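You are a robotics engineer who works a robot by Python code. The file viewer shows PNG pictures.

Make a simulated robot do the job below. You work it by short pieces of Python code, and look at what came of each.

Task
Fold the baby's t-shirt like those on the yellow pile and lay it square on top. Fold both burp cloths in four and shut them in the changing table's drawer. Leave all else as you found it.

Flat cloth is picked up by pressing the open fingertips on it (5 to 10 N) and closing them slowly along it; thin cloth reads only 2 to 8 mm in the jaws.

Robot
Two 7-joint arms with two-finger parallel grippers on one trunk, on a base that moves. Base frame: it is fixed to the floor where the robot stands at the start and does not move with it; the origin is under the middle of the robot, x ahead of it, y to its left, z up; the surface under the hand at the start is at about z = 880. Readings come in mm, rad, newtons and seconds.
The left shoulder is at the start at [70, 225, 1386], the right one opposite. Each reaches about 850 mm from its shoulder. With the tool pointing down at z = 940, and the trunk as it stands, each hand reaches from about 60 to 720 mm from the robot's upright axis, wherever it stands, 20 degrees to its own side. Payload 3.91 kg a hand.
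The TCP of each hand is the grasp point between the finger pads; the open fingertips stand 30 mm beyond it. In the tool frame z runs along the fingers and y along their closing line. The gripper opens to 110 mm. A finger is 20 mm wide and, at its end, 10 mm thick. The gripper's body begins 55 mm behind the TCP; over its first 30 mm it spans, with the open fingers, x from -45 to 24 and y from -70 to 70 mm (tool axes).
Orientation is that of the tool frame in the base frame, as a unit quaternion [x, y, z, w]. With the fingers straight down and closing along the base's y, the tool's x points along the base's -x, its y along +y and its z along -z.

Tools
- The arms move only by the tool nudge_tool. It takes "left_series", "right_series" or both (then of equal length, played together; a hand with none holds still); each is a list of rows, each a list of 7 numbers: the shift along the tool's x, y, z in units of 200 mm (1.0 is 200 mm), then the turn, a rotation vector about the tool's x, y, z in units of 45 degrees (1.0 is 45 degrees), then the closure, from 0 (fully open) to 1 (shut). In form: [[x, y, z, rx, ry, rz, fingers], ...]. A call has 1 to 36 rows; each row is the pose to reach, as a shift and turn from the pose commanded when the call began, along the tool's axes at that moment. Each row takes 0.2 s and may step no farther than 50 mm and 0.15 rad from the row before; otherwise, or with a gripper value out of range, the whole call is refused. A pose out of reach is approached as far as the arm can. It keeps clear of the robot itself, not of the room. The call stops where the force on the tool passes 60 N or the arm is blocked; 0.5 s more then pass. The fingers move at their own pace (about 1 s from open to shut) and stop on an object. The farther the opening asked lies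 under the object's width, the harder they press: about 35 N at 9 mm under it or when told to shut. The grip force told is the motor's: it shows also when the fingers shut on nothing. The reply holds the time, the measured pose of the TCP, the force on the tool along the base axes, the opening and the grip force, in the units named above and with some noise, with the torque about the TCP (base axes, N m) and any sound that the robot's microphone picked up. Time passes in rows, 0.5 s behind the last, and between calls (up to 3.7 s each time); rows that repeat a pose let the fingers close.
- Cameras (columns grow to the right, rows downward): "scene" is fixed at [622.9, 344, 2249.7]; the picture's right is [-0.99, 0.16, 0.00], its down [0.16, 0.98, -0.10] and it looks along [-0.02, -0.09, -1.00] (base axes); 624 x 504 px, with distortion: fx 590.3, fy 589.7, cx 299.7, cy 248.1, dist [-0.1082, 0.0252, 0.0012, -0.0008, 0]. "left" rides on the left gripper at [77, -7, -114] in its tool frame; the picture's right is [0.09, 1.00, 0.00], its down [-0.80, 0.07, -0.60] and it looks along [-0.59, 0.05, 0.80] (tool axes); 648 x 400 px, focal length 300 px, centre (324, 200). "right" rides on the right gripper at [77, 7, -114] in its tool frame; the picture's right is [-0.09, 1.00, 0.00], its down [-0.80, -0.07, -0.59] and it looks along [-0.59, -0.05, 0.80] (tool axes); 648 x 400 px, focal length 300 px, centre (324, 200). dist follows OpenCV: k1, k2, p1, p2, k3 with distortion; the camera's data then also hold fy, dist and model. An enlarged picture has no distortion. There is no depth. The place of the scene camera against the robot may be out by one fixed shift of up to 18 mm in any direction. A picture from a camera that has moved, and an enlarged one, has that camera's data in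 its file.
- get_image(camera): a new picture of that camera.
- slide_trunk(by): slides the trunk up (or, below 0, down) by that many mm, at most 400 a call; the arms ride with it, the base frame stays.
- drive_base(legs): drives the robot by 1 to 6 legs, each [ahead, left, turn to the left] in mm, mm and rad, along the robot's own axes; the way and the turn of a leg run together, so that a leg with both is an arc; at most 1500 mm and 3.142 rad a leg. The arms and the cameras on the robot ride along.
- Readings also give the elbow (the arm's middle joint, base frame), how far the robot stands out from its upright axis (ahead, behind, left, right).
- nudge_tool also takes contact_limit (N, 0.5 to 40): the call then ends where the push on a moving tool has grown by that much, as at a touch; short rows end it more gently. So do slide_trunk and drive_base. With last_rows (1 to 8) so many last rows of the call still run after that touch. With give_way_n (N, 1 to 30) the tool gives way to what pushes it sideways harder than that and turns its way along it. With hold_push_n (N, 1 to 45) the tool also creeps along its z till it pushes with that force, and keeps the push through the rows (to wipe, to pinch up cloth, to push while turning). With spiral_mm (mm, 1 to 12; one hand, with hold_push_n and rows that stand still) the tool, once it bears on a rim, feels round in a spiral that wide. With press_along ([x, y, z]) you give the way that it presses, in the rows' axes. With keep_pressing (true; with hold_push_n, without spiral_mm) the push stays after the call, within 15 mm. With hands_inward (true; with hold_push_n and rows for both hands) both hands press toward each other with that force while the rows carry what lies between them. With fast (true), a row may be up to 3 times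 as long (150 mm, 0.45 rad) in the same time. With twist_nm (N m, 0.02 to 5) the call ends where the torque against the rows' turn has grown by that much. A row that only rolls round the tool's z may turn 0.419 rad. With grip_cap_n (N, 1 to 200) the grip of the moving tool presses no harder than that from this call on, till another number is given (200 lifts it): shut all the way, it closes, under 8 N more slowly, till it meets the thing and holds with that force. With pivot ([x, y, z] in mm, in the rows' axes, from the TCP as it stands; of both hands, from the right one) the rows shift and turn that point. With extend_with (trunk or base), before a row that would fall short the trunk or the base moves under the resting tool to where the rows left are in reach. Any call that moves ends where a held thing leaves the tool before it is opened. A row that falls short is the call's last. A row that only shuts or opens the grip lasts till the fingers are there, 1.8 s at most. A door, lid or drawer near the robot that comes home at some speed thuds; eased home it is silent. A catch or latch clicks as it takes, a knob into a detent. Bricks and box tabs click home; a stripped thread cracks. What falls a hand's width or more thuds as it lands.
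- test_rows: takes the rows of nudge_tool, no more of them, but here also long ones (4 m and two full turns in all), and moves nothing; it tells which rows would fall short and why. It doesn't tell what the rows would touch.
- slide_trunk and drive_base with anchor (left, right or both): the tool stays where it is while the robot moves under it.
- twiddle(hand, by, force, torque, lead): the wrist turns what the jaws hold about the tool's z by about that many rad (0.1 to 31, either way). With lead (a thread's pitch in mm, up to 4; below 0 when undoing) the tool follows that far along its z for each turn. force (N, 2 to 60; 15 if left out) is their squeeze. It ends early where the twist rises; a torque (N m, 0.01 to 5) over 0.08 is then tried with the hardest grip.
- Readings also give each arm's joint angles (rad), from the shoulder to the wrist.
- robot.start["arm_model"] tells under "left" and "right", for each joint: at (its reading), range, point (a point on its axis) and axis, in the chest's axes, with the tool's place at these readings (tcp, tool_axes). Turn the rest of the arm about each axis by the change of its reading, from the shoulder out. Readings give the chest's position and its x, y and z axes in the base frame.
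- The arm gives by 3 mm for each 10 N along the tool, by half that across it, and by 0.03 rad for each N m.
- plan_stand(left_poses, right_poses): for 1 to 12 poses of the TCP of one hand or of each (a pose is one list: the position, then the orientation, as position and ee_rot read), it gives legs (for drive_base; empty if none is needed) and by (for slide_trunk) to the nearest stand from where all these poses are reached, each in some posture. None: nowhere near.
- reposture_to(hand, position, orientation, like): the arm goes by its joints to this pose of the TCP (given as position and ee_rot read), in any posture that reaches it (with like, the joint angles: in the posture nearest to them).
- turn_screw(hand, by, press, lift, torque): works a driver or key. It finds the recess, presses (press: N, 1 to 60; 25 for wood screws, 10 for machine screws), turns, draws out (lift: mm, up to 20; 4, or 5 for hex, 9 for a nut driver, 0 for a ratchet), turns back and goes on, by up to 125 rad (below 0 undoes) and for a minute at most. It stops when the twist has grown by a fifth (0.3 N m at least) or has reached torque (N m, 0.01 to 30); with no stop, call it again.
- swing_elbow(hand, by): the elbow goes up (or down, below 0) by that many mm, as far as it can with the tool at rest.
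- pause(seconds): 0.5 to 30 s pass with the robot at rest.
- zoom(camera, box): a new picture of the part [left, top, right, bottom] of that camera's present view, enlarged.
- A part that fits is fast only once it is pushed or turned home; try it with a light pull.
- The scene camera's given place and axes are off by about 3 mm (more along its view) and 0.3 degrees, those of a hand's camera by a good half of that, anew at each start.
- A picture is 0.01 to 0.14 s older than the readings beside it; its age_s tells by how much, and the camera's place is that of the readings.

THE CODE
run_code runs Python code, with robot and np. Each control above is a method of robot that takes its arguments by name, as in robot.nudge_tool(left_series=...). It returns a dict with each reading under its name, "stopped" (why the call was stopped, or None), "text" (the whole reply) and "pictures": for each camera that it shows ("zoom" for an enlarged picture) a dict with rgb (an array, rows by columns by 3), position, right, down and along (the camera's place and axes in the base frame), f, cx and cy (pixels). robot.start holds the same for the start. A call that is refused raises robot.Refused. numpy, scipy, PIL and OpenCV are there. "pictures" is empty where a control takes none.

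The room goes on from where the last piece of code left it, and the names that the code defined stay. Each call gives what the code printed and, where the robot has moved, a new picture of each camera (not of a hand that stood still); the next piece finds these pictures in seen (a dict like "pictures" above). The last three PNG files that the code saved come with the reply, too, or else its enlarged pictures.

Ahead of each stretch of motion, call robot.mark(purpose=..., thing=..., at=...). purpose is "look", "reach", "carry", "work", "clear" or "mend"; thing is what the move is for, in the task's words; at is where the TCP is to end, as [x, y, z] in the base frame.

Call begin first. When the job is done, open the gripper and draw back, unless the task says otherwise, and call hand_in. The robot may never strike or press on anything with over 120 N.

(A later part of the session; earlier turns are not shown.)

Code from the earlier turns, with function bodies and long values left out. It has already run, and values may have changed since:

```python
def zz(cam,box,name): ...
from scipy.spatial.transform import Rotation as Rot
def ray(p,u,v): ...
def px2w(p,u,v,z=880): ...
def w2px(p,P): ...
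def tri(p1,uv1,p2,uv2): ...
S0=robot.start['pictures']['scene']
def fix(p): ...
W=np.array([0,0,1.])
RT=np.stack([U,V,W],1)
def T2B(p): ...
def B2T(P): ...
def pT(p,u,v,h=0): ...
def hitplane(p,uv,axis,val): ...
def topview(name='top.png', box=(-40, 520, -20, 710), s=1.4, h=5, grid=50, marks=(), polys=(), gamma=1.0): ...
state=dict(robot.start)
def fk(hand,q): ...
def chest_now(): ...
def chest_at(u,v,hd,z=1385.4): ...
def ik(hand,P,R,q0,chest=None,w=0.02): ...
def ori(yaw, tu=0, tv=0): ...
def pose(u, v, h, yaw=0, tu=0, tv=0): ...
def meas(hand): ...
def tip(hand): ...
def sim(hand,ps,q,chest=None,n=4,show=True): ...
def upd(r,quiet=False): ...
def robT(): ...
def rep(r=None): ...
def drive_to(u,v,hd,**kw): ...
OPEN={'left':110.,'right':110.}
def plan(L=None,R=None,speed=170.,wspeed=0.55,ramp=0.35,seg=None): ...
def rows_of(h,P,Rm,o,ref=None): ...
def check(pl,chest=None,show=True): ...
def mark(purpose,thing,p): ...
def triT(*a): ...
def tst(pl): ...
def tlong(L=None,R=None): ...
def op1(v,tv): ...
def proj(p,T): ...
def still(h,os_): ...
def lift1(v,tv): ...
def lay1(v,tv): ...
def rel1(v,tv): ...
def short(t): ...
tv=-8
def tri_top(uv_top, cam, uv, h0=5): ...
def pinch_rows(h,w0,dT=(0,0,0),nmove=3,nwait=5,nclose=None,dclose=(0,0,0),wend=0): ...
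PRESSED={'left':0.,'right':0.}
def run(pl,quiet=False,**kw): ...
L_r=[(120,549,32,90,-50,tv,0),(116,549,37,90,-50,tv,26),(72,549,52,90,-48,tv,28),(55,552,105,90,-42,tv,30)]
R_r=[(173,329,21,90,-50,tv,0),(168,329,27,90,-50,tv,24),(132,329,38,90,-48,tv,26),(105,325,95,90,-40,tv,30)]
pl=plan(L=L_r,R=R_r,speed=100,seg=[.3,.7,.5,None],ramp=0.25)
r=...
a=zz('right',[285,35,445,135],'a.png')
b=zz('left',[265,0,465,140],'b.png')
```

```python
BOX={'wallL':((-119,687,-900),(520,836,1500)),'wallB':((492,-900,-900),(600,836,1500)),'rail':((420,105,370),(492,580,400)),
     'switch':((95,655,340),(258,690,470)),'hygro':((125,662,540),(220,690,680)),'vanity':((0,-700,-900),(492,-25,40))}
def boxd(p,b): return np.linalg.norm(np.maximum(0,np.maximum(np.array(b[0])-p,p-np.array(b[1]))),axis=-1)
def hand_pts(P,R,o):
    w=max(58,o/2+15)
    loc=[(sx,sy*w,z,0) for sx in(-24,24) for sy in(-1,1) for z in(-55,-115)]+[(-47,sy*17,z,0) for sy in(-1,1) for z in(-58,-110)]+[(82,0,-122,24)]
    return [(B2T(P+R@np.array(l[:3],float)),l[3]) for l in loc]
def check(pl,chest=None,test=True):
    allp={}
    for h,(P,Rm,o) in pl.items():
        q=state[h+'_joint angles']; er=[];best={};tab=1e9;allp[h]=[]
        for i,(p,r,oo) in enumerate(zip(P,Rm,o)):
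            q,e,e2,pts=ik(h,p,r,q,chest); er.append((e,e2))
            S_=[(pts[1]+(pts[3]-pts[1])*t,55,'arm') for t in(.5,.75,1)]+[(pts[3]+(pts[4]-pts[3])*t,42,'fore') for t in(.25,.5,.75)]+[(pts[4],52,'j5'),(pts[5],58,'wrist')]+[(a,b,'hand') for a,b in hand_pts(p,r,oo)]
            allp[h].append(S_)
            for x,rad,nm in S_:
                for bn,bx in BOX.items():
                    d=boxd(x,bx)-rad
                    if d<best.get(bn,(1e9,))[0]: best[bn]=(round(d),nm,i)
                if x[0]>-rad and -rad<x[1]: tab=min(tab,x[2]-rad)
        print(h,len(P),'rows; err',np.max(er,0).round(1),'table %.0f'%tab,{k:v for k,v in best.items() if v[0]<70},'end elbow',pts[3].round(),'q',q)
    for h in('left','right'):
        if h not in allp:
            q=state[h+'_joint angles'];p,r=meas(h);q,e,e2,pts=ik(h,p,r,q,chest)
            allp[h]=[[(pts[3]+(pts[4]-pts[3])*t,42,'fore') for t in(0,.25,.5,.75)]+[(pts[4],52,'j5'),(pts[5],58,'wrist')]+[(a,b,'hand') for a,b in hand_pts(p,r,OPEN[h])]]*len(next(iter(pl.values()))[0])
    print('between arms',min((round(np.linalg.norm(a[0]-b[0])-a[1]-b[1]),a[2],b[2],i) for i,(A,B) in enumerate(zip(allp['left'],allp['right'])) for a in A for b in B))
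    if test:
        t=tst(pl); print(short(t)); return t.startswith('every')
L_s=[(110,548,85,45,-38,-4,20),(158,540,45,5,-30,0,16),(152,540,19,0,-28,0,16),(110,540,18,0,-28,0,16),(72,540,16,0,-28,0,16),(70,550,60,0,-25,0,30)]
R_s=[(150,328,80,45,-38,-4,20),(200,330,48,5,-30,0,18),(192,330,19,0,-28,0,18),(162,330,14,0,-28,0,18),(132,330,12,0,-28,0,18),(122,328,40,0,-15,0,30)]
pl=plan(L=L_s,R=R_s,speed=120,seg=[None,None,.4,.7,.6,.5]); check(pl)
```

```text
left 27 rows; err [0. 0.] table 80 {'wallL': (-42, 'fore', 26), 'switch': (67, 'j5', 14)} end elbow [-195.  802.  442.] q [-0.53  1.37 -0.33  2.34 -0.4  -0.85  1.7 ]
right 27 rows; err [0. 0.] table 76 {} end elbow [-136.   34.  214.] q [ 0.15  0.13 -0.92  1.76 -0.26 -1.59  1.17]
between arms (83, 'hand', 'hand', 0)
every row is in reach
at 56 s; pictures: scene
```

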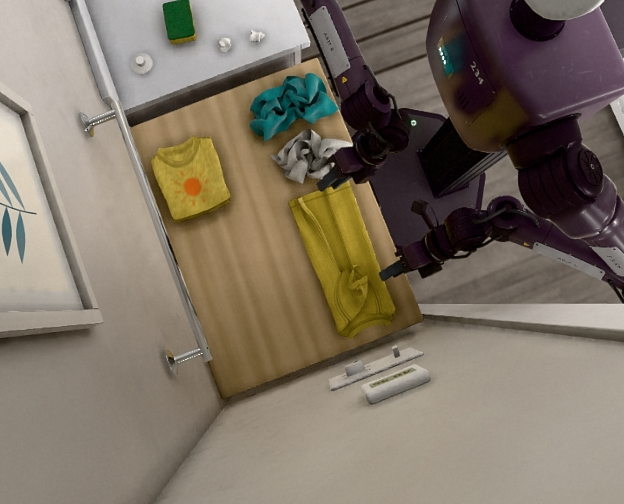

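```python
def jsim(h,q1,n=12,chest=None):
    q0=np.array(state[h+'_joint angles']); C,CR=chest or chest_now()
    for t in np.linspace(0,1,n+1):
        p,r,pts,_=fk(h,q0+(q1-q0)*t); P=C+CR@p; R=CR@r; pts=np.array([B2T(C+CR@x) for x in pts])
        S_=[(pts[3],55),((pts[3]+pts[4])/2,42),(pts[4],52),(pts[5],58)]+hand_pts(P,R,OPEN[h])
        print('%.2f'%t,'tip',B2T(P+30*R[:,2]).round(),'elb',pts[3].round(),'clear',min(round(boxd(x,b)-rad) for x,rad in S_ for b in BOX.values()))
tgt=(158,540,58,0,-30,0)
for q0 in ([-0.3,0.15,0,2.0,0.1,-1.1,-0.1],[-0.3,0.1,0.1,2.0,-0.4,-1.1,0.4]):
    q1,e,e2,pts=ik('left',*pose(*tgt),q0); print(q1,e,e2,pts[3:6].round())
    jsim('left',q1,8)
```

```text
[-0.47 -0.18  0.22  2.16 -0.19 -1.15 -0.08] 0.019773997751498386 0.014004041550239004 [[-303.  462.  235.]
 [ -26.  535.  241.]
 [  48.  540.  249.]]
0.00 tip [ 54. 551. 106.] elb [-337.  735.  382.] clear 100
0.12 tip [ 76. 555. 103.] elb [-350.  709.  356.] clear 95
0.25 tip [ 96. 561.  99.] elb [-357.  679.  330.] clear 91
0.38 tip [113. 566.  95.] elb [-360.  646.  306.] clear 82
0.50 tip [127. 570.  89.] elb [-357.  612.  284.] clear 73
0.62 tip [139. 571.  83.] elb [-349.  575.  265.] clear 68
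0.75 tip [147. 567.  75.] elb [-337.  538.  250.] clear 68
0.88 tip [153. 557.  66.] elb [-321.  500.  240.] clear 74
1.00 tip [158. 540.  58.] elb [-303.  462.  235.] clear 89
[-0.49  0.1   0.17  2.15 -0.43 -1.11  0.4 ] 0.005014304424401449 0.0008242007283946111 [[-307.  545.  236.]
 [ -22.  566.  246.]
 [  48.  540.  249.]]
0.00 tip [ 54. 551. 106.] elb [-337.  735.  382.] clear 100
0.12 tip [ 75. 548. 100.] elb [-345.  716.  361.] clear 99
0.25 tip [ 94. 547.  94.] elb [-349.  696.  339.] clear 95
0.38 tip [111. 548.  89.] elb [-349.  673.  318.] clear 92
0.50 tip [125. 549.  83.] elb [-347.  650.  298.] clear 87
0.62 tip [137. 550.  77.] elb [-341.  625.  279.] clear 82
0.75 tip [147. 549.  71.] elb [-332.  599.  262.] clear 78
0.88 tip [154. 546.  64.] elb [-321.  572.  247.] clear 73
1.00 tip [158. 540.  58.] elb [-307.  545.  236.] clear 69
at 56 s; pictures: none, as the robot has not moved
```

```python
L_s=[(125,546,75,90,-28,-8,10),(168,540,42,90,-10,-6,0),(152,540,20,90,0,-5,0)]
R_s=[(170,327,68,90,-26,-8,10),(204,330,32,90,-8,-6,0),(183,330,15,90,0,-5,0)]
pl=plan(L=L_s,R=R_s,speed=130,seg=[None,None,.6]); check(pl)
pl2=plan(L=L_s+[(152,540,6,90,0,-5,0),(113,540,6,90,0,-5,78),(120,550,60,70,-20,-5,40),(120,575,40,0,-15,0,30)],R=R_s+[(183,330,5,90,0,-5,0),(160,330,5,90,0,-5,46),(150,330,45,70,-20,-5,40),(122,328,20,0,-10,0,30)],speed=130); check(pl2)
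```

```text
left 11 rows; err [0. 0.] table 103 {'wallL': (68, 'fore', 2)} end elbow [-207.  529.  209.] q [-0.14  0.06  0.04  1.85 -0.13 -1.71  1.69]
right 11 rows; err [0. 0.] table 97 {} end elbow [ 27.  59. 302.] q [ 0.79  0.05 -1.07  1.13 -1.45 -0.82  0.77]
between arms (58, 'hand', 'hand', 9)
every row is in reach
left 29 rows; err [0. 0.] table 88 {'wallL': (23, 'j5', 28), 'switch': (64, 'wrist', 26)} end elbow [-243.  460.  217.] q [-0.25 -0.2   0.55  2.06 -1.07 -1.45  0.51]
right 29 rows; err [0. 0.] table 87 {} end elbow [-123.   81.  216.] q [ 0.18 -0.04 -0.67  1.55 -1.17 -1.59  1.83]
between arms (58, 'hand', 'hand', 7)
every row is in reach
at 56 s; pictures: scene
```

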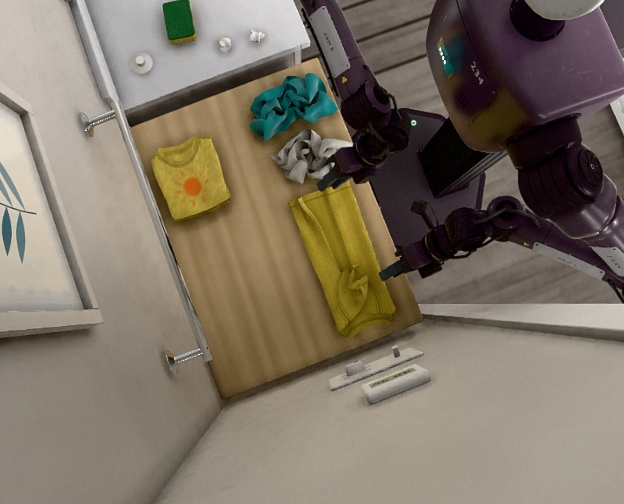

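```python
tgt=(166,540,55,90,-14,-6)
q1,e,e2,pts=ik('left',*pose(*tgt),[-0.25,0.1,0,1.95,0.15,-1.5,1.45]); print(q1,e,e2,pts[3:6].round())
jsim('left',q1,6)
def repost(h,tgt,q1):
    P,R=pose(*tgt)
    r=upd(robot.reposture_to(hand=h,position=[float(x) for x in P],orientation=[float(x) for x in Rot.from_matrix(R).as_quat()],like=[float(x) for x in q1])); PRESSED[h]=0.
    return r
```

```text
[-0.26  0.15 -0.07  2.04  0.18 -1.54  1.53] 0.0034744964677444756 0.0021240057225709566 [[-241.  555.  216.]
 [  40.  515.  251.]
 [ 113.  517.  267.]]
0.00 tip [ 54. 551. 106.] elb [-337.  735.  382.] clear 100
0.17 tip [ 76. 565.  90.] elb [-340.  711.  348.] clear 91
0.33 tip [ 96. 575.  77.] elb [-334.  684.  314.] clear 85
0.50 tip [115. 578.  66.] elb [-320.  654.  282.] clear 79
0.67 tip [133. 574.  58.] elb [-300.  622.  254.] clear 80
0.83 tip [150. 561.  54.] elb [-273.  589.  232.] clear 91
1.00 tip [166. 540.  55.] elb [-241.  555.  216.] clear 98
at 56 s; pictures: none, as the robot has not moved
```

```python
mark('reach',"baby's t-shirt",(153,540,18,90,0,-5))
r=repost('left',tgt,q1)
L_s=[(168,540,48,90,-10,-6,0),(165,540,30,90,-4,-5,0),(153,540,20,90,0,-5,0)]
R_s=[(170,327,68,90,-26,-8,8),(204,330,30,90,-8,-6,0),(183,330,15,90,0,-5,0)]
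pl=plan(L=L_s,R=R_s,speed=130,seg=[None,None,.6])
if check(pl):
    mark('reach',"baby's t-shirt",R_s[-1])
    r=run(pl)
```

```text
left tip [165.6 540.3  55. ] yaw 91 tu -14 tv -6 open 29.0 grip 0.1 F [ 1.1 -1.2  0.2] elb [-243.  554.  217.] q [-0.27  0.15 -0.06  2.05  0.18 -1.54  1.52]
right tip [104.9 324.5  95. ] yaw 93 tu -40 tv -10 open 31.1 grip 0.0 F [ 1.4  0.7 -0.9] elb [  9. -43. 311.] q [ 0.81  0.4  -1.65  2.04 -0.7  -1.47  0.81]
t 58.5 robot [-257.6  282.5   -0.9] chest z 1386.0
left 11 rows; err [0. 0.] table 103 {} end elbow [-205.  543.  210.] q [-0.14  0.12 -0.05  1.85  0.16 -1.71  1.5 ]
right 11 rows; err [0. 0.] table 97 {} end elbow [ 28.  58. 302.] q [ 0.79  0.04 -1.07  1.13 -1.45 -0.82  0.77]
between arms (58, 'hand', 'hand', 9)
every row is in reach
  > left joints allow a turn about the tool's z of: [1.396, -2.269]
  > right joints allow a turn about the tool's z of: [2.269, -4.712]
left tip [153.2 540.3  20. ] yaw 90 tu -0 tv -5 open 0.0 grip 25.9 F [ 1.5 -1.7 -1.1] elb [-209.  545.  210.] q [-0.15  0.13 -0.06  1.87  0.17 -1.71  1.5 ]
right tip [182.9 329.6  14.6] yaw 89 tu 0 tv -5 open 0.0 grip 27.2 F [-0.3 -0.  -0.6] elb [ 32.  53. 309.] q [ 0.82  0.07 -1.14  1.16 -1.44 -0.76  0.82]
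t 61.2 robot [-257.6  282.5   -0.9] chest z 1385.2
at 61 s; pictures: scene, right, left
```

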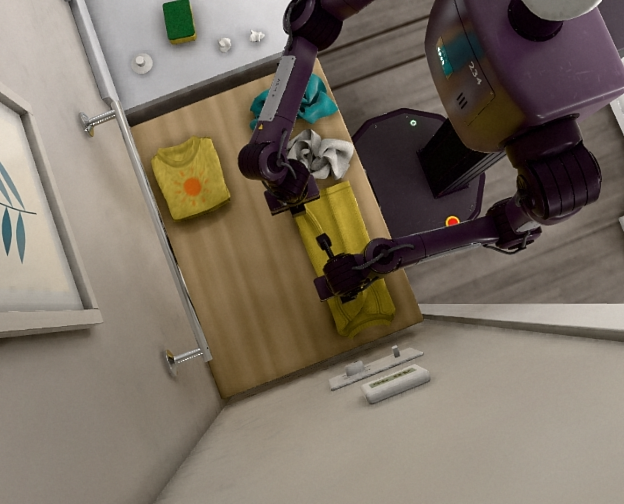

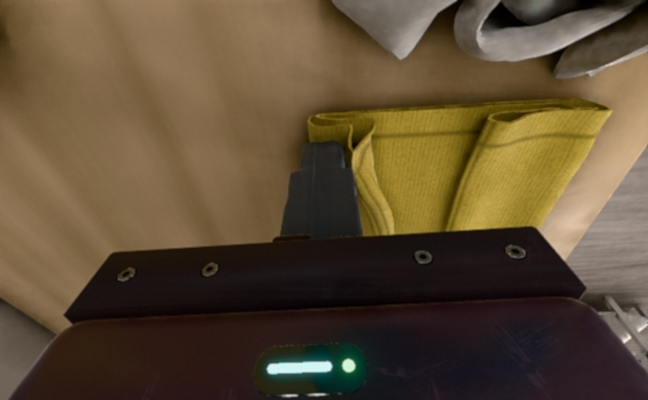

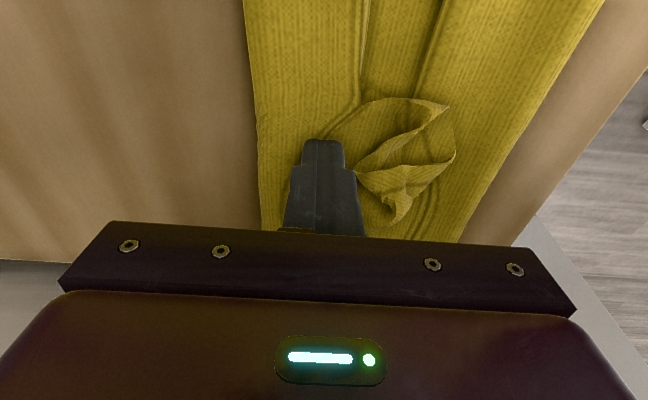

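```python
def spread_rows(h,w1,dT,n=12,nwait=6,down=0,w0=0):
    P0,R0_=meas(h); d=R0_.T@(RT@np.array(dT,float))/200; dn=R0_.T@(-W*down)/200
    rows=[[*(dn*min(1,(i+1)/2)),0,0,0,1-w0/110] for i in range(nwait)]
    for i in range(n+1):
        rows.append([*(dn+d*i/n),0,0,0,1-(w0+(w1-w0)*min(1,(i+1)/n))/110])
    return [[float(x) for x in r] for r in rows]
mark('work',"baby's t-shirt",(161,330,5,90,0,-5))
r=upd(robot.nudge_tool(left_series=spread_rows('left',78,(-39,0,0),n=11,down=4),right_series=spread_rows('right',46,(-23,0,0),n=11),hold_push_n=4))
OPEN.update(left=78.,right=46.)
a=zz('right',[200,70,450,230],'a.png');b=zz('left',[200,50,480,230],'b.png')
```

```text
> left joints allow a turn about the tool's z of: [1.571, -2.269]
  > right joints allow a turn about the tool's z of: [2.269, -4.712]
left tip [115.5 540.7   8.9] yaw 90 tu -0 tv -5 open 77.1 grip 0.0 F [ 4.4 -0.9  3. ] elb [-247.  548.  216.] q [-0.28  0.13 -0.06  1.95  0.19 -1.66  1.49]
right tip [160.6 331.7   5.8] yaw 90 tu 0 tv -5 open 45.6 grip 0.2 F [ 1.7 -0.1  5.2] elb [ 23.  48. 299.] q [ 0.78  0.09 -1.16  1.22 -1.43 -0.78  0.86]
t 66.3 robot [-257.6  282.5   -0.9] chest z 1385.2
{'position': array([ 580.1,   39.8, 1019.9]), 'right': array([-0.99, -0.11,  0.01]), 'down': array([-0.07,  0.74,  0.66]), 'along': array([-0.08,  0.66, -0.75]), 'f': 749.2, 'cx': 321.5, 'cy': 325.0, 'age_s': 0.079} (400, 648, 3)
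{'position': array([ 505.9,  236.8, 1022.7]), 'right': array([-0.96, -0.28, -0.02]), 'down': array([-0.22,  0.71,  0.66]), 'along': array([-0.17,  0.64, -0.75]), 'f': 666.0, 'cx': 288.4, 'cy': 333.3, 'age_s': 0.096} (400, 648, 3)
at 66 s; pictures: scene, right, left, a.png, b.png
```

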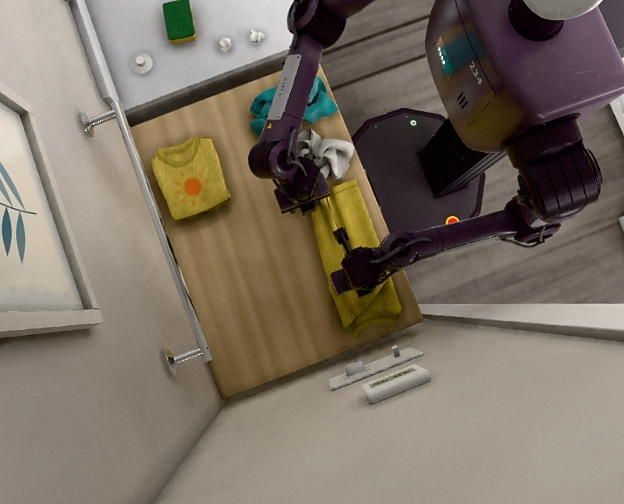

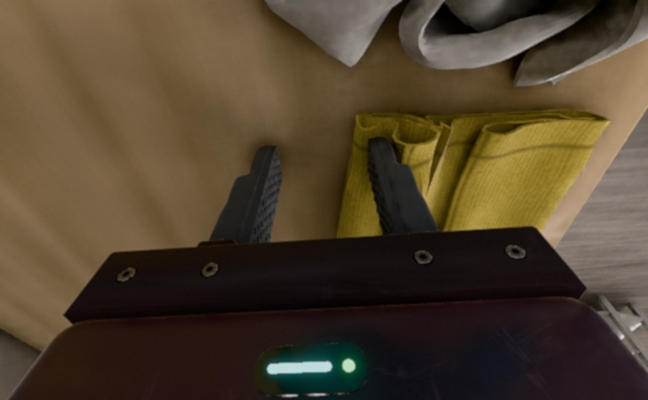

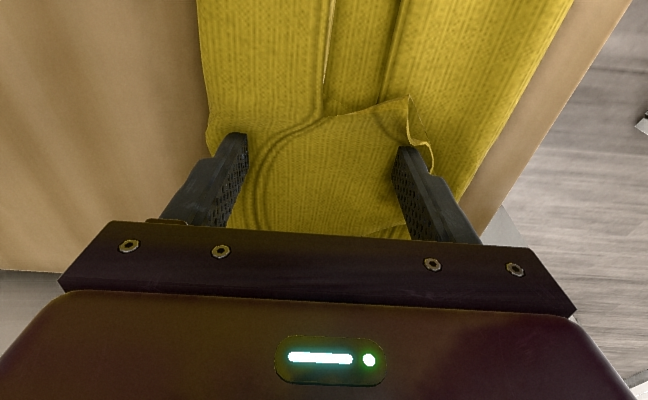

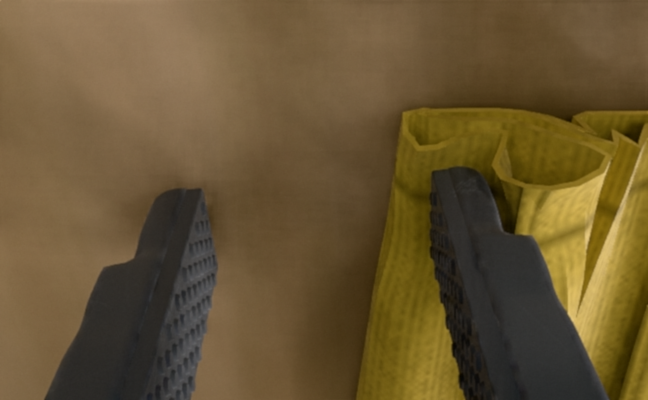

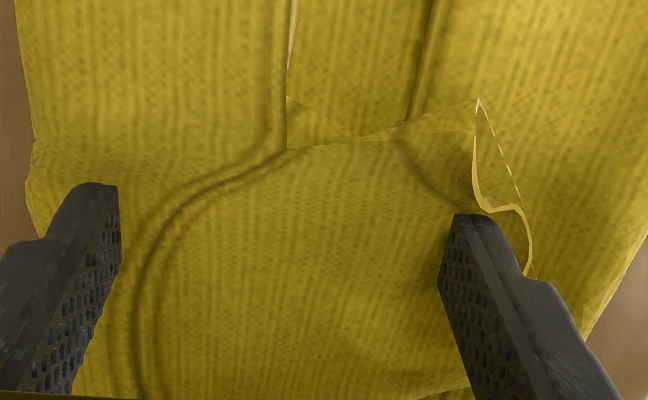

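```python
t=topview('top.png',box=(-20,300,270,700),s=2.2)
Rc=seen['right'];Lc=seen['left']
print('R far edge',pT(Rc,355,116,10),pT(Rc,338,232,10),'near',pT(Rc,609,121,8),pT(Rc,545,228,8),'flapA',pT(Rc,485,126,13))
print('L far edge',pT(Lc,197,5,10),pT(Lc,206,140,10),'near',pT(Lc,572,2,8),pT(Lc,455,232,8))
```

```text
R far edge [143.93 307.84  10.  ] [156.87 387.76  10.  ] near [ 19.7 323.7   8. ] [ 20.64 400.52   8.  ] flapA [ 82.72 317.52  13.  ]
L far edge [169.31 474.78  10.  ] [176.29 534.44  10.  ] near [ 26.93 461.71   8.  ] [ 22.9 591.2   8. ]
at 66 s; pictures: top.png
```

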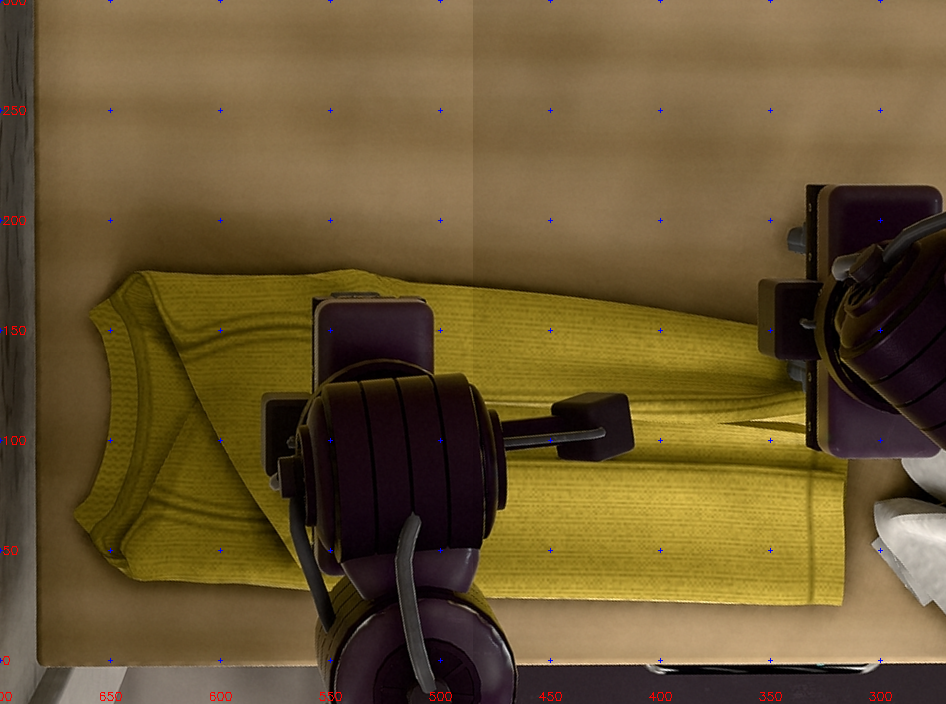

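```python
def slide_rows(h,dT,n=8):
    P0,R0_=meas(h); d=R0_.T@(RT@np.array(dT,float))/200
    return [[*[float(x) for x in d*(0.5-0.5*np.cos(np.pi*(i+1)/n))],0,0,0,1-OPEN[h]/110] for i in range(n)]
mark('mend',"baby's t-shirt",(208,330,5,90,0,-5))
r=upd(robot.nudge_tool(left_series=slide_rows('left',(14,0,0)),right_series=slide_rows('right',(48,0,0)),hold_push_n=4))
t=topview('top.png',box=(-20,300,270,700),s=2.2)
```

```text
> left joints allow a turn about the tool's z of: [1.571, -2.269]
  > right joints allow a turn about the tool's z of: [2.793, -4.538]
left tip [127.8 540.8   8.7] yaw 90 tu -0 tv -5 open 77.3 grip 0.1 F [-1.5 -0.5  4.6] elb [-233.  547.  213.] q [-0.24  0.13 -0.06  1.91  0.19 -1.67  1.49]
right tip [207.2 331.3   6.1] yaw 90 tu 0 tv -5 open 46.1 grip 0.2 F [-0.9 -0.3  3. ] elb [ 41.  65. 318.] q [ 0.86  0.02 -1.14  1.01 -1.37 -0.72  0.71]
t 68.2 robot [-257.6  282.5   -0.9] chest z 1385.2
at 68 s; pictures: scene, right, left, top.png
```

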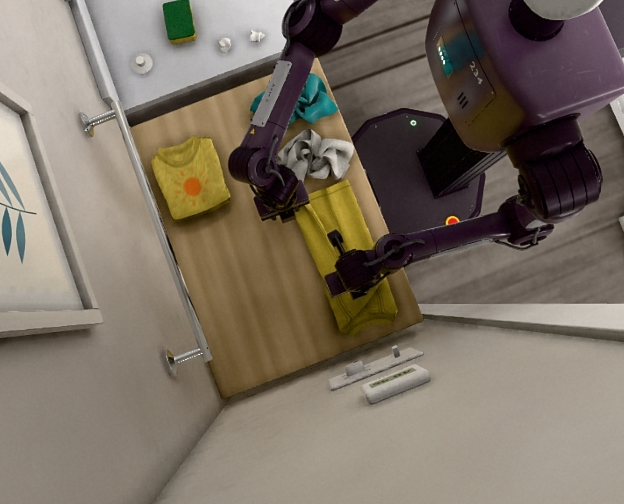

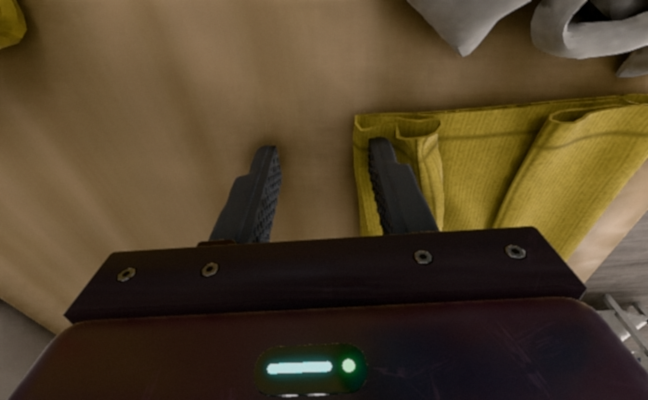

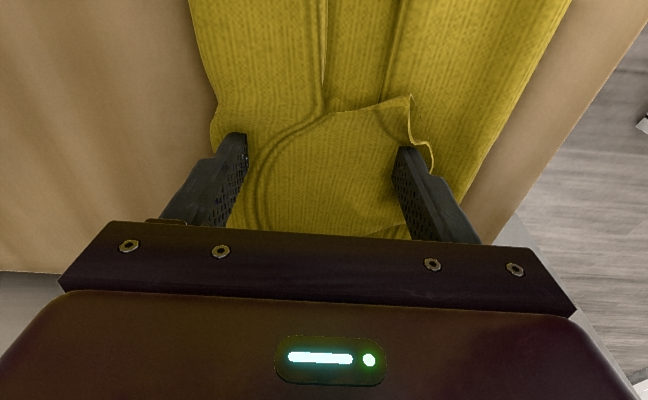

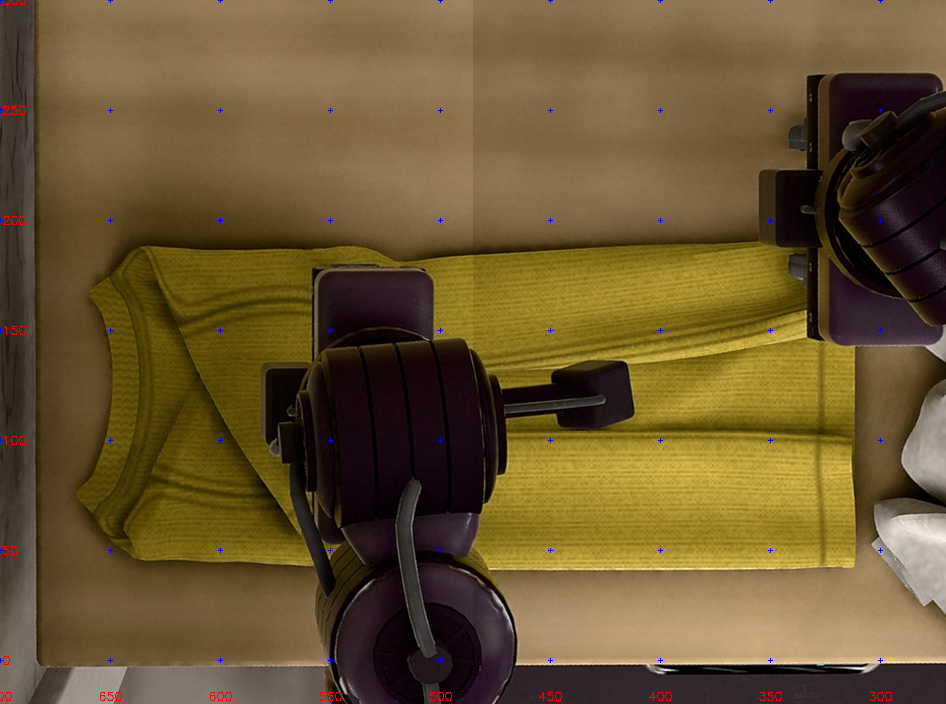

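```python
PRESSED.update(left=2.5,right=2.5)
Hg=(120,333)
L_s=[(128,541,35,90,-5,-5,78),(135,542,65,60,-24,-3,55),(132,545,70,20,-26,0,35),(124,548,62,0,-20,0,28)]
R_s=[(207,331,35,90,-5,-5,46),(185,331,62,60,-24,-3,38),(145,332,52,20,-24,0,30),(*Hg,20,0,-12,0,30)]
pl=plan(L=L_s,R=R_s,speed=130); ok=check(pl)
```

```text
left 19 rows; err [0. 0.] table 97 {'wallL': (53, 'j5', 18)} end elbow [-279.  473.  225.] q [-0.39 -0.15  0.39  2.18 -0.86 -1.37  0.48]
right 19 rows; err [0. 0.] table 96 {} end elbow [-115.   70.  217.] q [ 0.21  0.   -0.76  1.57 -1.13 -1.56  1.87]
between arms (77, 'hand', 'hand', 4)
every row is in reach
at 68 s; pictures: scene
```

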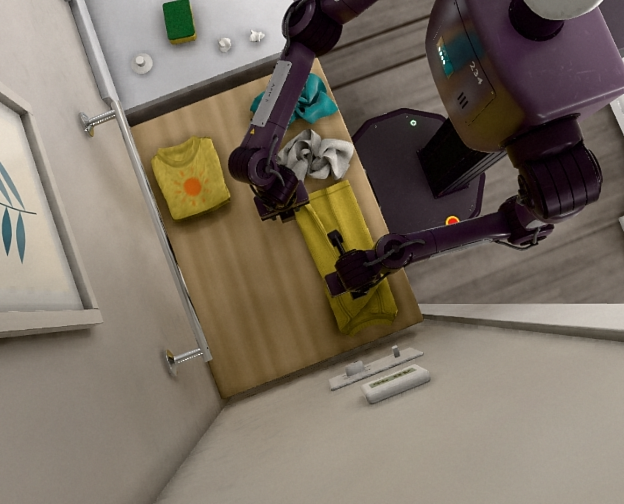

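```python
mark('reach',"baby's t-shirt",(*Hg,4,0,-12,0))
r=run(pl)
t=topview('top.png',box=(-20,300,270,700),s=2.2)
```

```text
> left joints allow a turn about the tool's z of: [4.887, -0.349]
  > right joints allow a turn about the tool's z of: [3.316, -5.236]
left tip [124.6 547.9  62.6] yaw 0 tu -20 tv 0 open 28.6 grip 0.0 F [ 0.1 -0.2 -0.4] elb [-283.  472.  227.] q [-0.4  -0.16  0.38  2.19 -0.81 -1.37  0.44]
right tip [120.2 332.5  20.2] yaw 0 tu -12 tv 0 open 30.0 grip 0.1 F [ 0.6  0.1 -0.1] elb [-119.   65.  216.] q [ 0.2   0.02 -0.77  1.6  -1.06 -1.56  1.82]
t 72.4 robot [-257.6  282.5   -0.9] chest z 1385.7
at 72 s; pictures: scene, right, left, top.png
```

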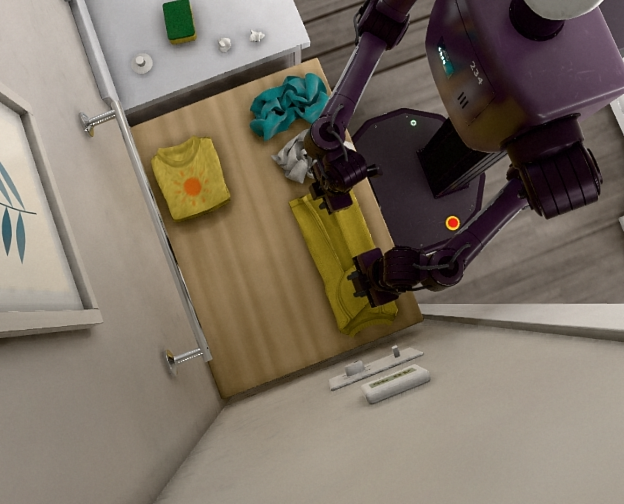

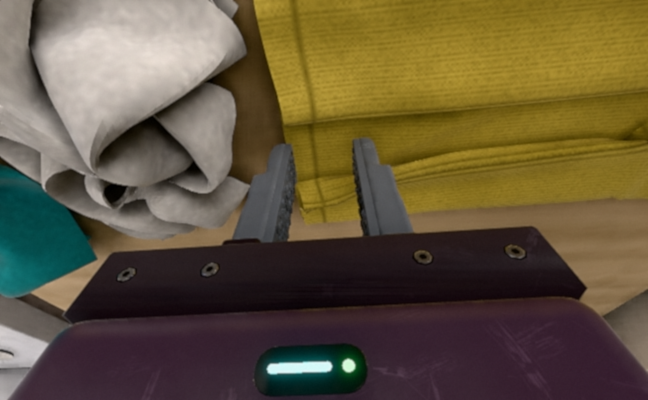

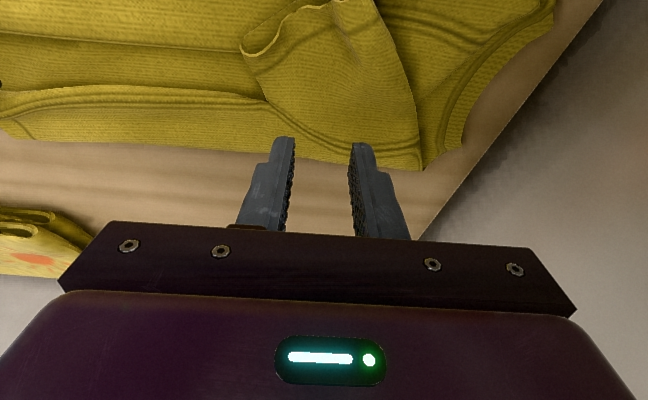

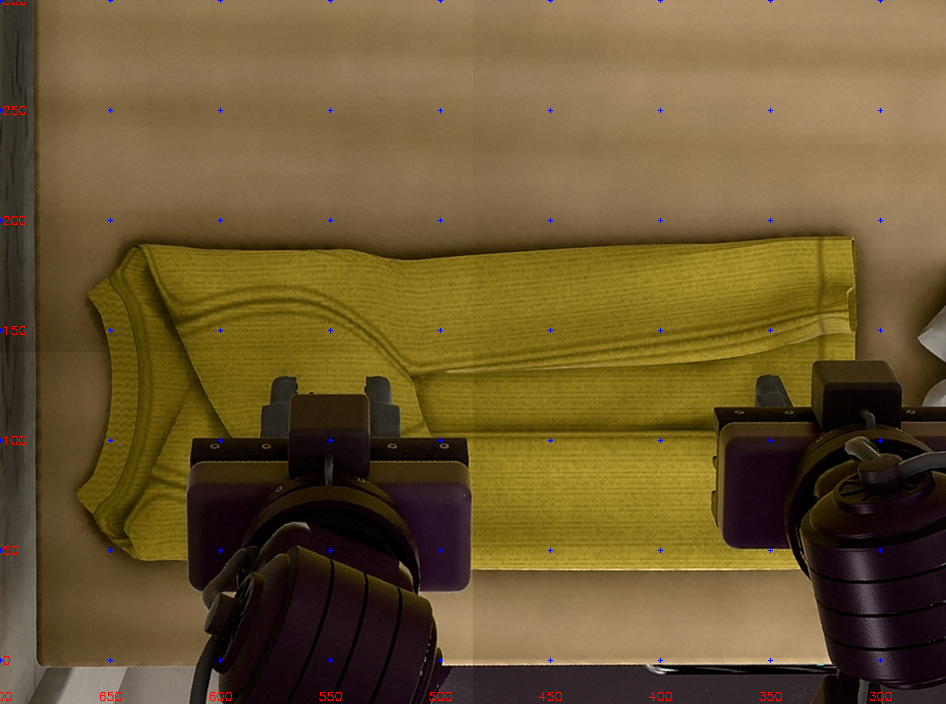

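```python
Rc=seen['right'];Lc=seen['left'];S=fix(S0)
lz=zz('left',[0,190,120,290],'a.png')
print('pile sun',tri_top((391,197.5),Lc,(33,260)))
print('hem edge',pT(Rc,286,135,5),pT(Rc,296,175,5))
mark('work',"baby's t-shirt",(*Hg,4,0,-12,0))
r=upd(robot.nudge_tool(right_series=pinch_rows('right',30,(-2,1,0),nmove=2,nwait=5,nclose=6),hold_push_n=8))
OPEN['right']=0.;PRESSED['right']=5.5
b=zz('right',[200,70,450,230],'b.png')
```

```text
{'position': array([ 372. ,  302. , 1048.6]), 'right': array([-0.28,  0.96, -0.03]), 'down': array([0.52, 0.18, 0.83]), 'along': array([ 0.81,  0.21, -0.55]), 'f': 1198.7, 'cx': 1296.0, 'cy': 40.0, 'age_s': 0.103} (400, 648, 3)
pile sun (array([386.4, 204.4,  38.3]), np.float64(3.9))
hem edge [114.84 312.14   5.  ] [146.22 312.85   5.  ]
  > right joints allow a turn about the tool's z of: [3.142, -6.283]
left tip [124.2 547.7  62.9] yaw 0 tu -20 tv 0 open 28.6 grip 0.1 F [ 0.5 -0.4 -0.5] elb [-283.  472.  226.] q [-0.4  -0.16  0.38  2.19 -0.81 -1.37  0.44]
right tip [123.2 333.8   5.9] yaw 0 tu -13 tv -0 open 2.9 grip 22.7 F [-1.3 -0.7  9.3] elb [-104.   53.  221.] q [ 0.26  0.06 -0.85  1.56 -1.01 -1.49  1.83]
t 76.4 robot [-257.6  282.5   -0.9] chest z 1385.8
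{'position': array([ 425.7,  109.2, 1007.1]), 'right': array([-0.11,  0.99,  0.02]), 'down': array([0.65, 0.06, 0.75]), 'along': array([ 0.75,  0.1 , -0.66]), 'f': 749.2, 'cx': 321.5, 'cy': 325.0, 'age_s': 0.1} (400, 648, 3)
at 76 s; pictures: scene, right, a.png, b.png
```

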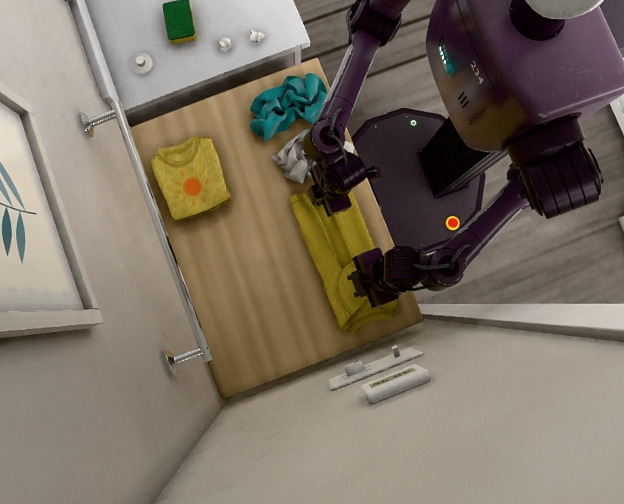

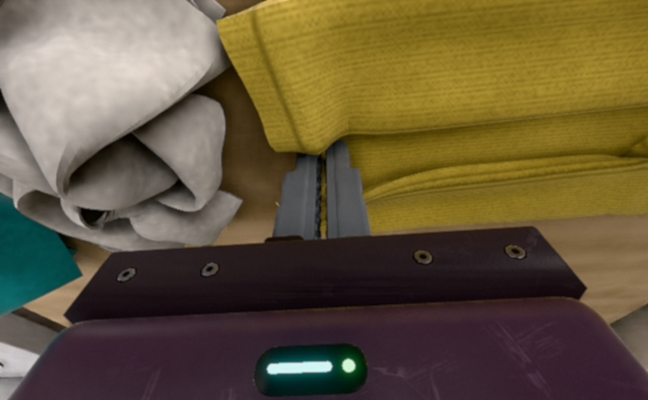

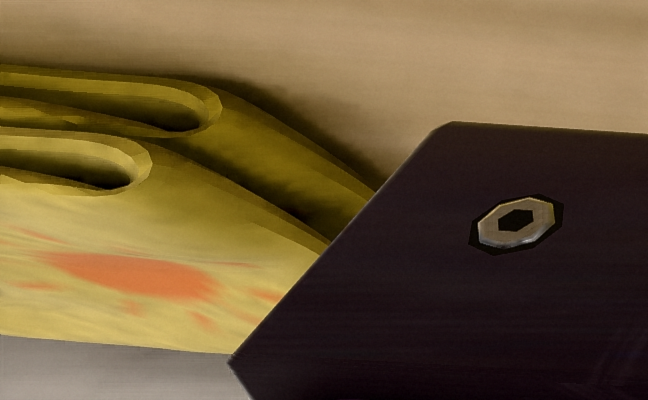

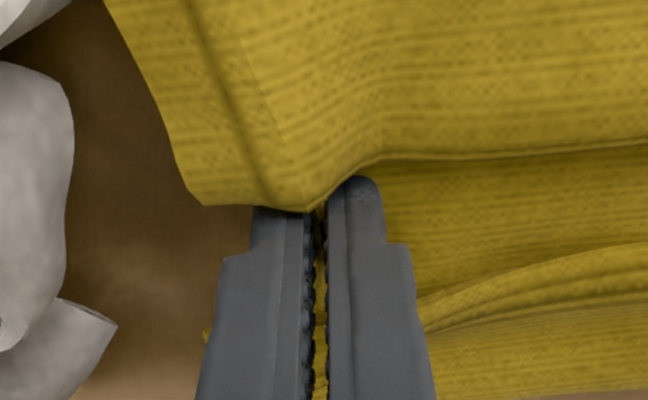

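```python
R_s=[(123,333,45,0,-13,-8,0),(121,316,90,0,-16,-20,0)]
L_s=[(124,552,56,0,-17,0,28),(121,562,48,0,-14,0,28)]
pl=plan(L=L_s,R=R_s,speed=80)
if check(pl):
    mark('carry',"baby's t-shirt",R_s[-1])
    r=run(pl)
    t=topview('top.png',box=(-20,300,270,700),s=2.2)
```

```text
left 8 rows; err [0. 0.] table 125 {'wallL': (48, 'j5', 7), 'switch': (67, 'wrist', 7)} end elbow [-251.  450.  221.] q [-0.28 -0.23  0.47  2.1  -0.84 -1.51  0.34]
right 8 rows; err [0. 0.] table 87 {} end elbow [-179.   57.  207.] q [-0.01  0.03 -0.43  1.93 -1.3  -1.34  1.75]
between arms (101, 'hand', 'hand', 0)
every row is in reach
STOPPED: stopped in row 1 (left hand): the arm was blocked (forearm on something outside); the commanded pose is now the measured one
  > left joints allow a turn about the tool's z of: [5.061, -2.618]
  > right joints allow a turn about the tool's z of: [3.142, -6.283]
  > the left forearm leant on something, up to 26 N
  > stops so far: 1
  > stopped in row 1 (left hand): the arm was blocked (forearm on something outside); the commanded pose is now the measured one
left tip [123.2 545.8  60.9] yaw 0 tu -20 tv 0 open 28.6 grip 0.0 F [-0.2 -0.4  0.1] elb [-244.  671.  262.] q [-0.33  0.56  0.09  2.14 -1.28 -1.07  1.56]
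right tip [123.9 334.9   6.3] yaw 0 tu -12 tv -0 open 2.9 grip 23.1 F [-1.7  0.   2.6] elb [-106.   55.  220.] q [ 0.25  0.06 -0.84  1.56 -1.01 -1.49  1.83]
t 78.8 robot [-257.6  282.5   -0.9] chest z 1385.4
at 79 s; pictures: scene, top.png
```

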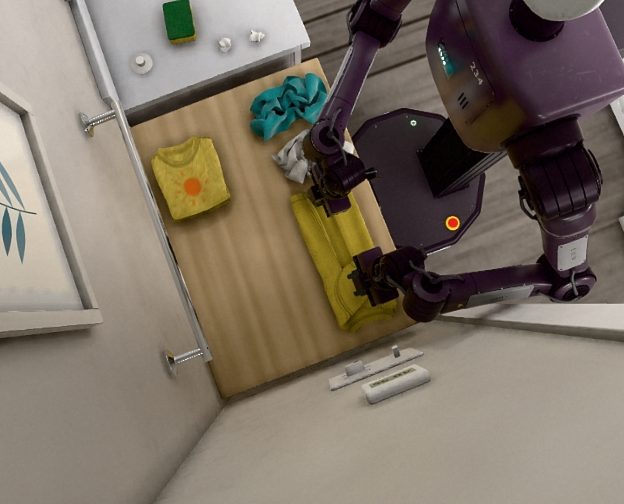

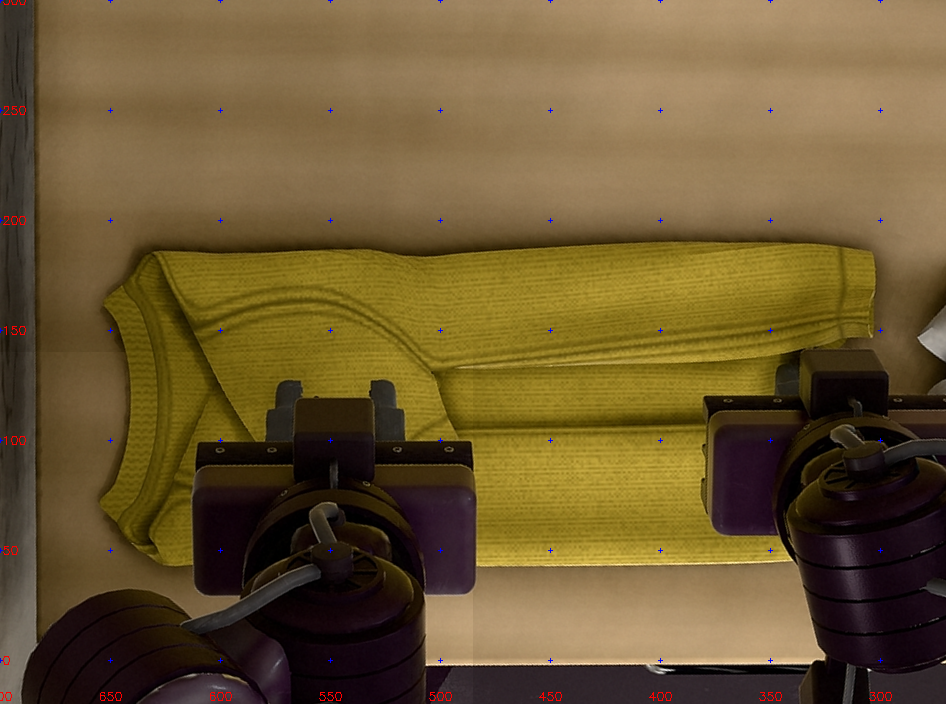

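```python
PRESSED['right']=1.5
R_s=[(123,333,50,0,-14,-9,0),(121,320,115,0,-20,-22,0)]
pl=plan(R=R_s,speed=80)
if check(pl):
    mark('carry',"baby's t-shirt",R_s[-1])
    r=run(pl)
    t=topview('top.png',box=(-20,300,270,700),s=2.2)
```

```text
right 9 rows; err [0. 0.] table 88 {} end elbow [-177.   37.  208.] q [-0.01  0.1  -0.48  2.03 -1.24 -1.3   1.78]
between arms (98, 'hand', 'hand', 0)
every row is in reach
  > right joints allow a turn about the tool's z of: [3.316, -6.283]
  > stops so far: 1
left tip [122.8 545.3  61. ] yaw 0 tu -20 tv 0 open 28.6 grip 0.1 F [ 2.1 -0.6 -1.3] elb [-245.  671.  262.] q [-0.33  0.56  0.09  2.14 -1.28 -1.07  1.56]
right tip [119.7 318.7 115.8] yaw -4 tu -21 tv -23 open 2.7 grip 22.9 F [-0.4 -0.2 -1.6] elb [-179.   30.  209.] q [-0.01  0.13 -0.5   2.06 -1.22 -1.3   1.78]
t 81.0 robot [-257.6  282.5   -0.9] chest z 1385.4
at 81 s; pictures: scene, right, top.png
```

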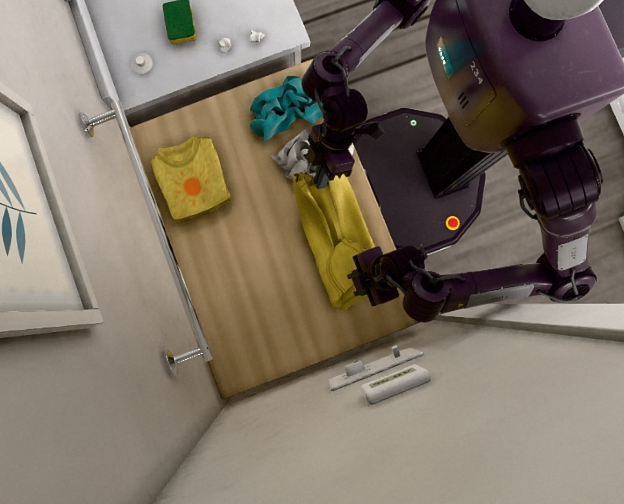

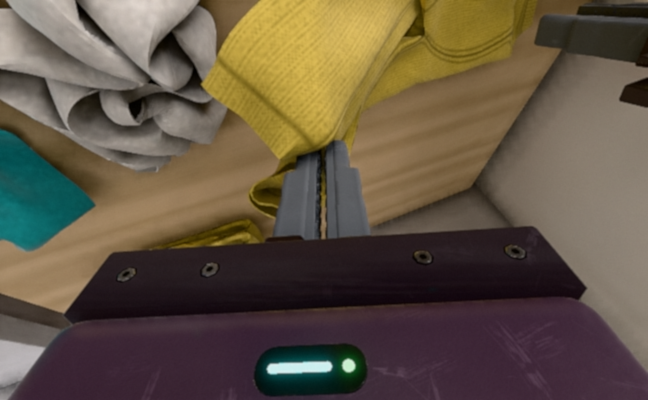

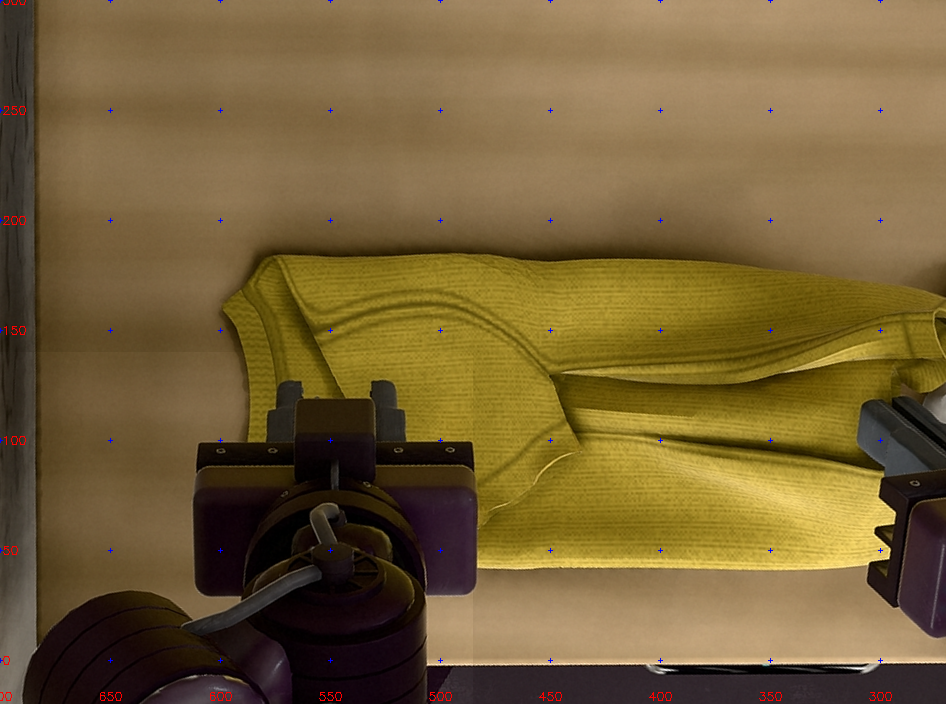

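```python
mark('mend',"baby's t-shirt",(132,254,116))
r=drive_to(-245,217,-1)
t=topview('top.png',box=(-20,300,170,600),s=2.2)
```

```text
leg [ 13.69 -65.25] -0.0014857577925897238
  > stops so far: 1
left tip [136.8 476.6  61.3] yaw 0 tu -20 tv 0 open 28.6 grip 0.0 F [-0.3  0.1 -0.6] elb [-231.  605.  262.] q [-0.33  0.56  0.09  2.14 -1.28 -1.07  1.56]
right tip [133.1 250.1 115.8] yaw -4 tu -21 tv -23 open 2.7 grip 22.7 F [ 0.4  0.2 -1. ] elb [-168.  -35.  209.] q [-0.01  0.12 -0.49  2.05 -1.22 -1.3   1.78]
t 82.7 robot [-246.2  221.5   -1.3] chest z 1385.5
at 83 s; pictures: scene, right, left, top.png
```

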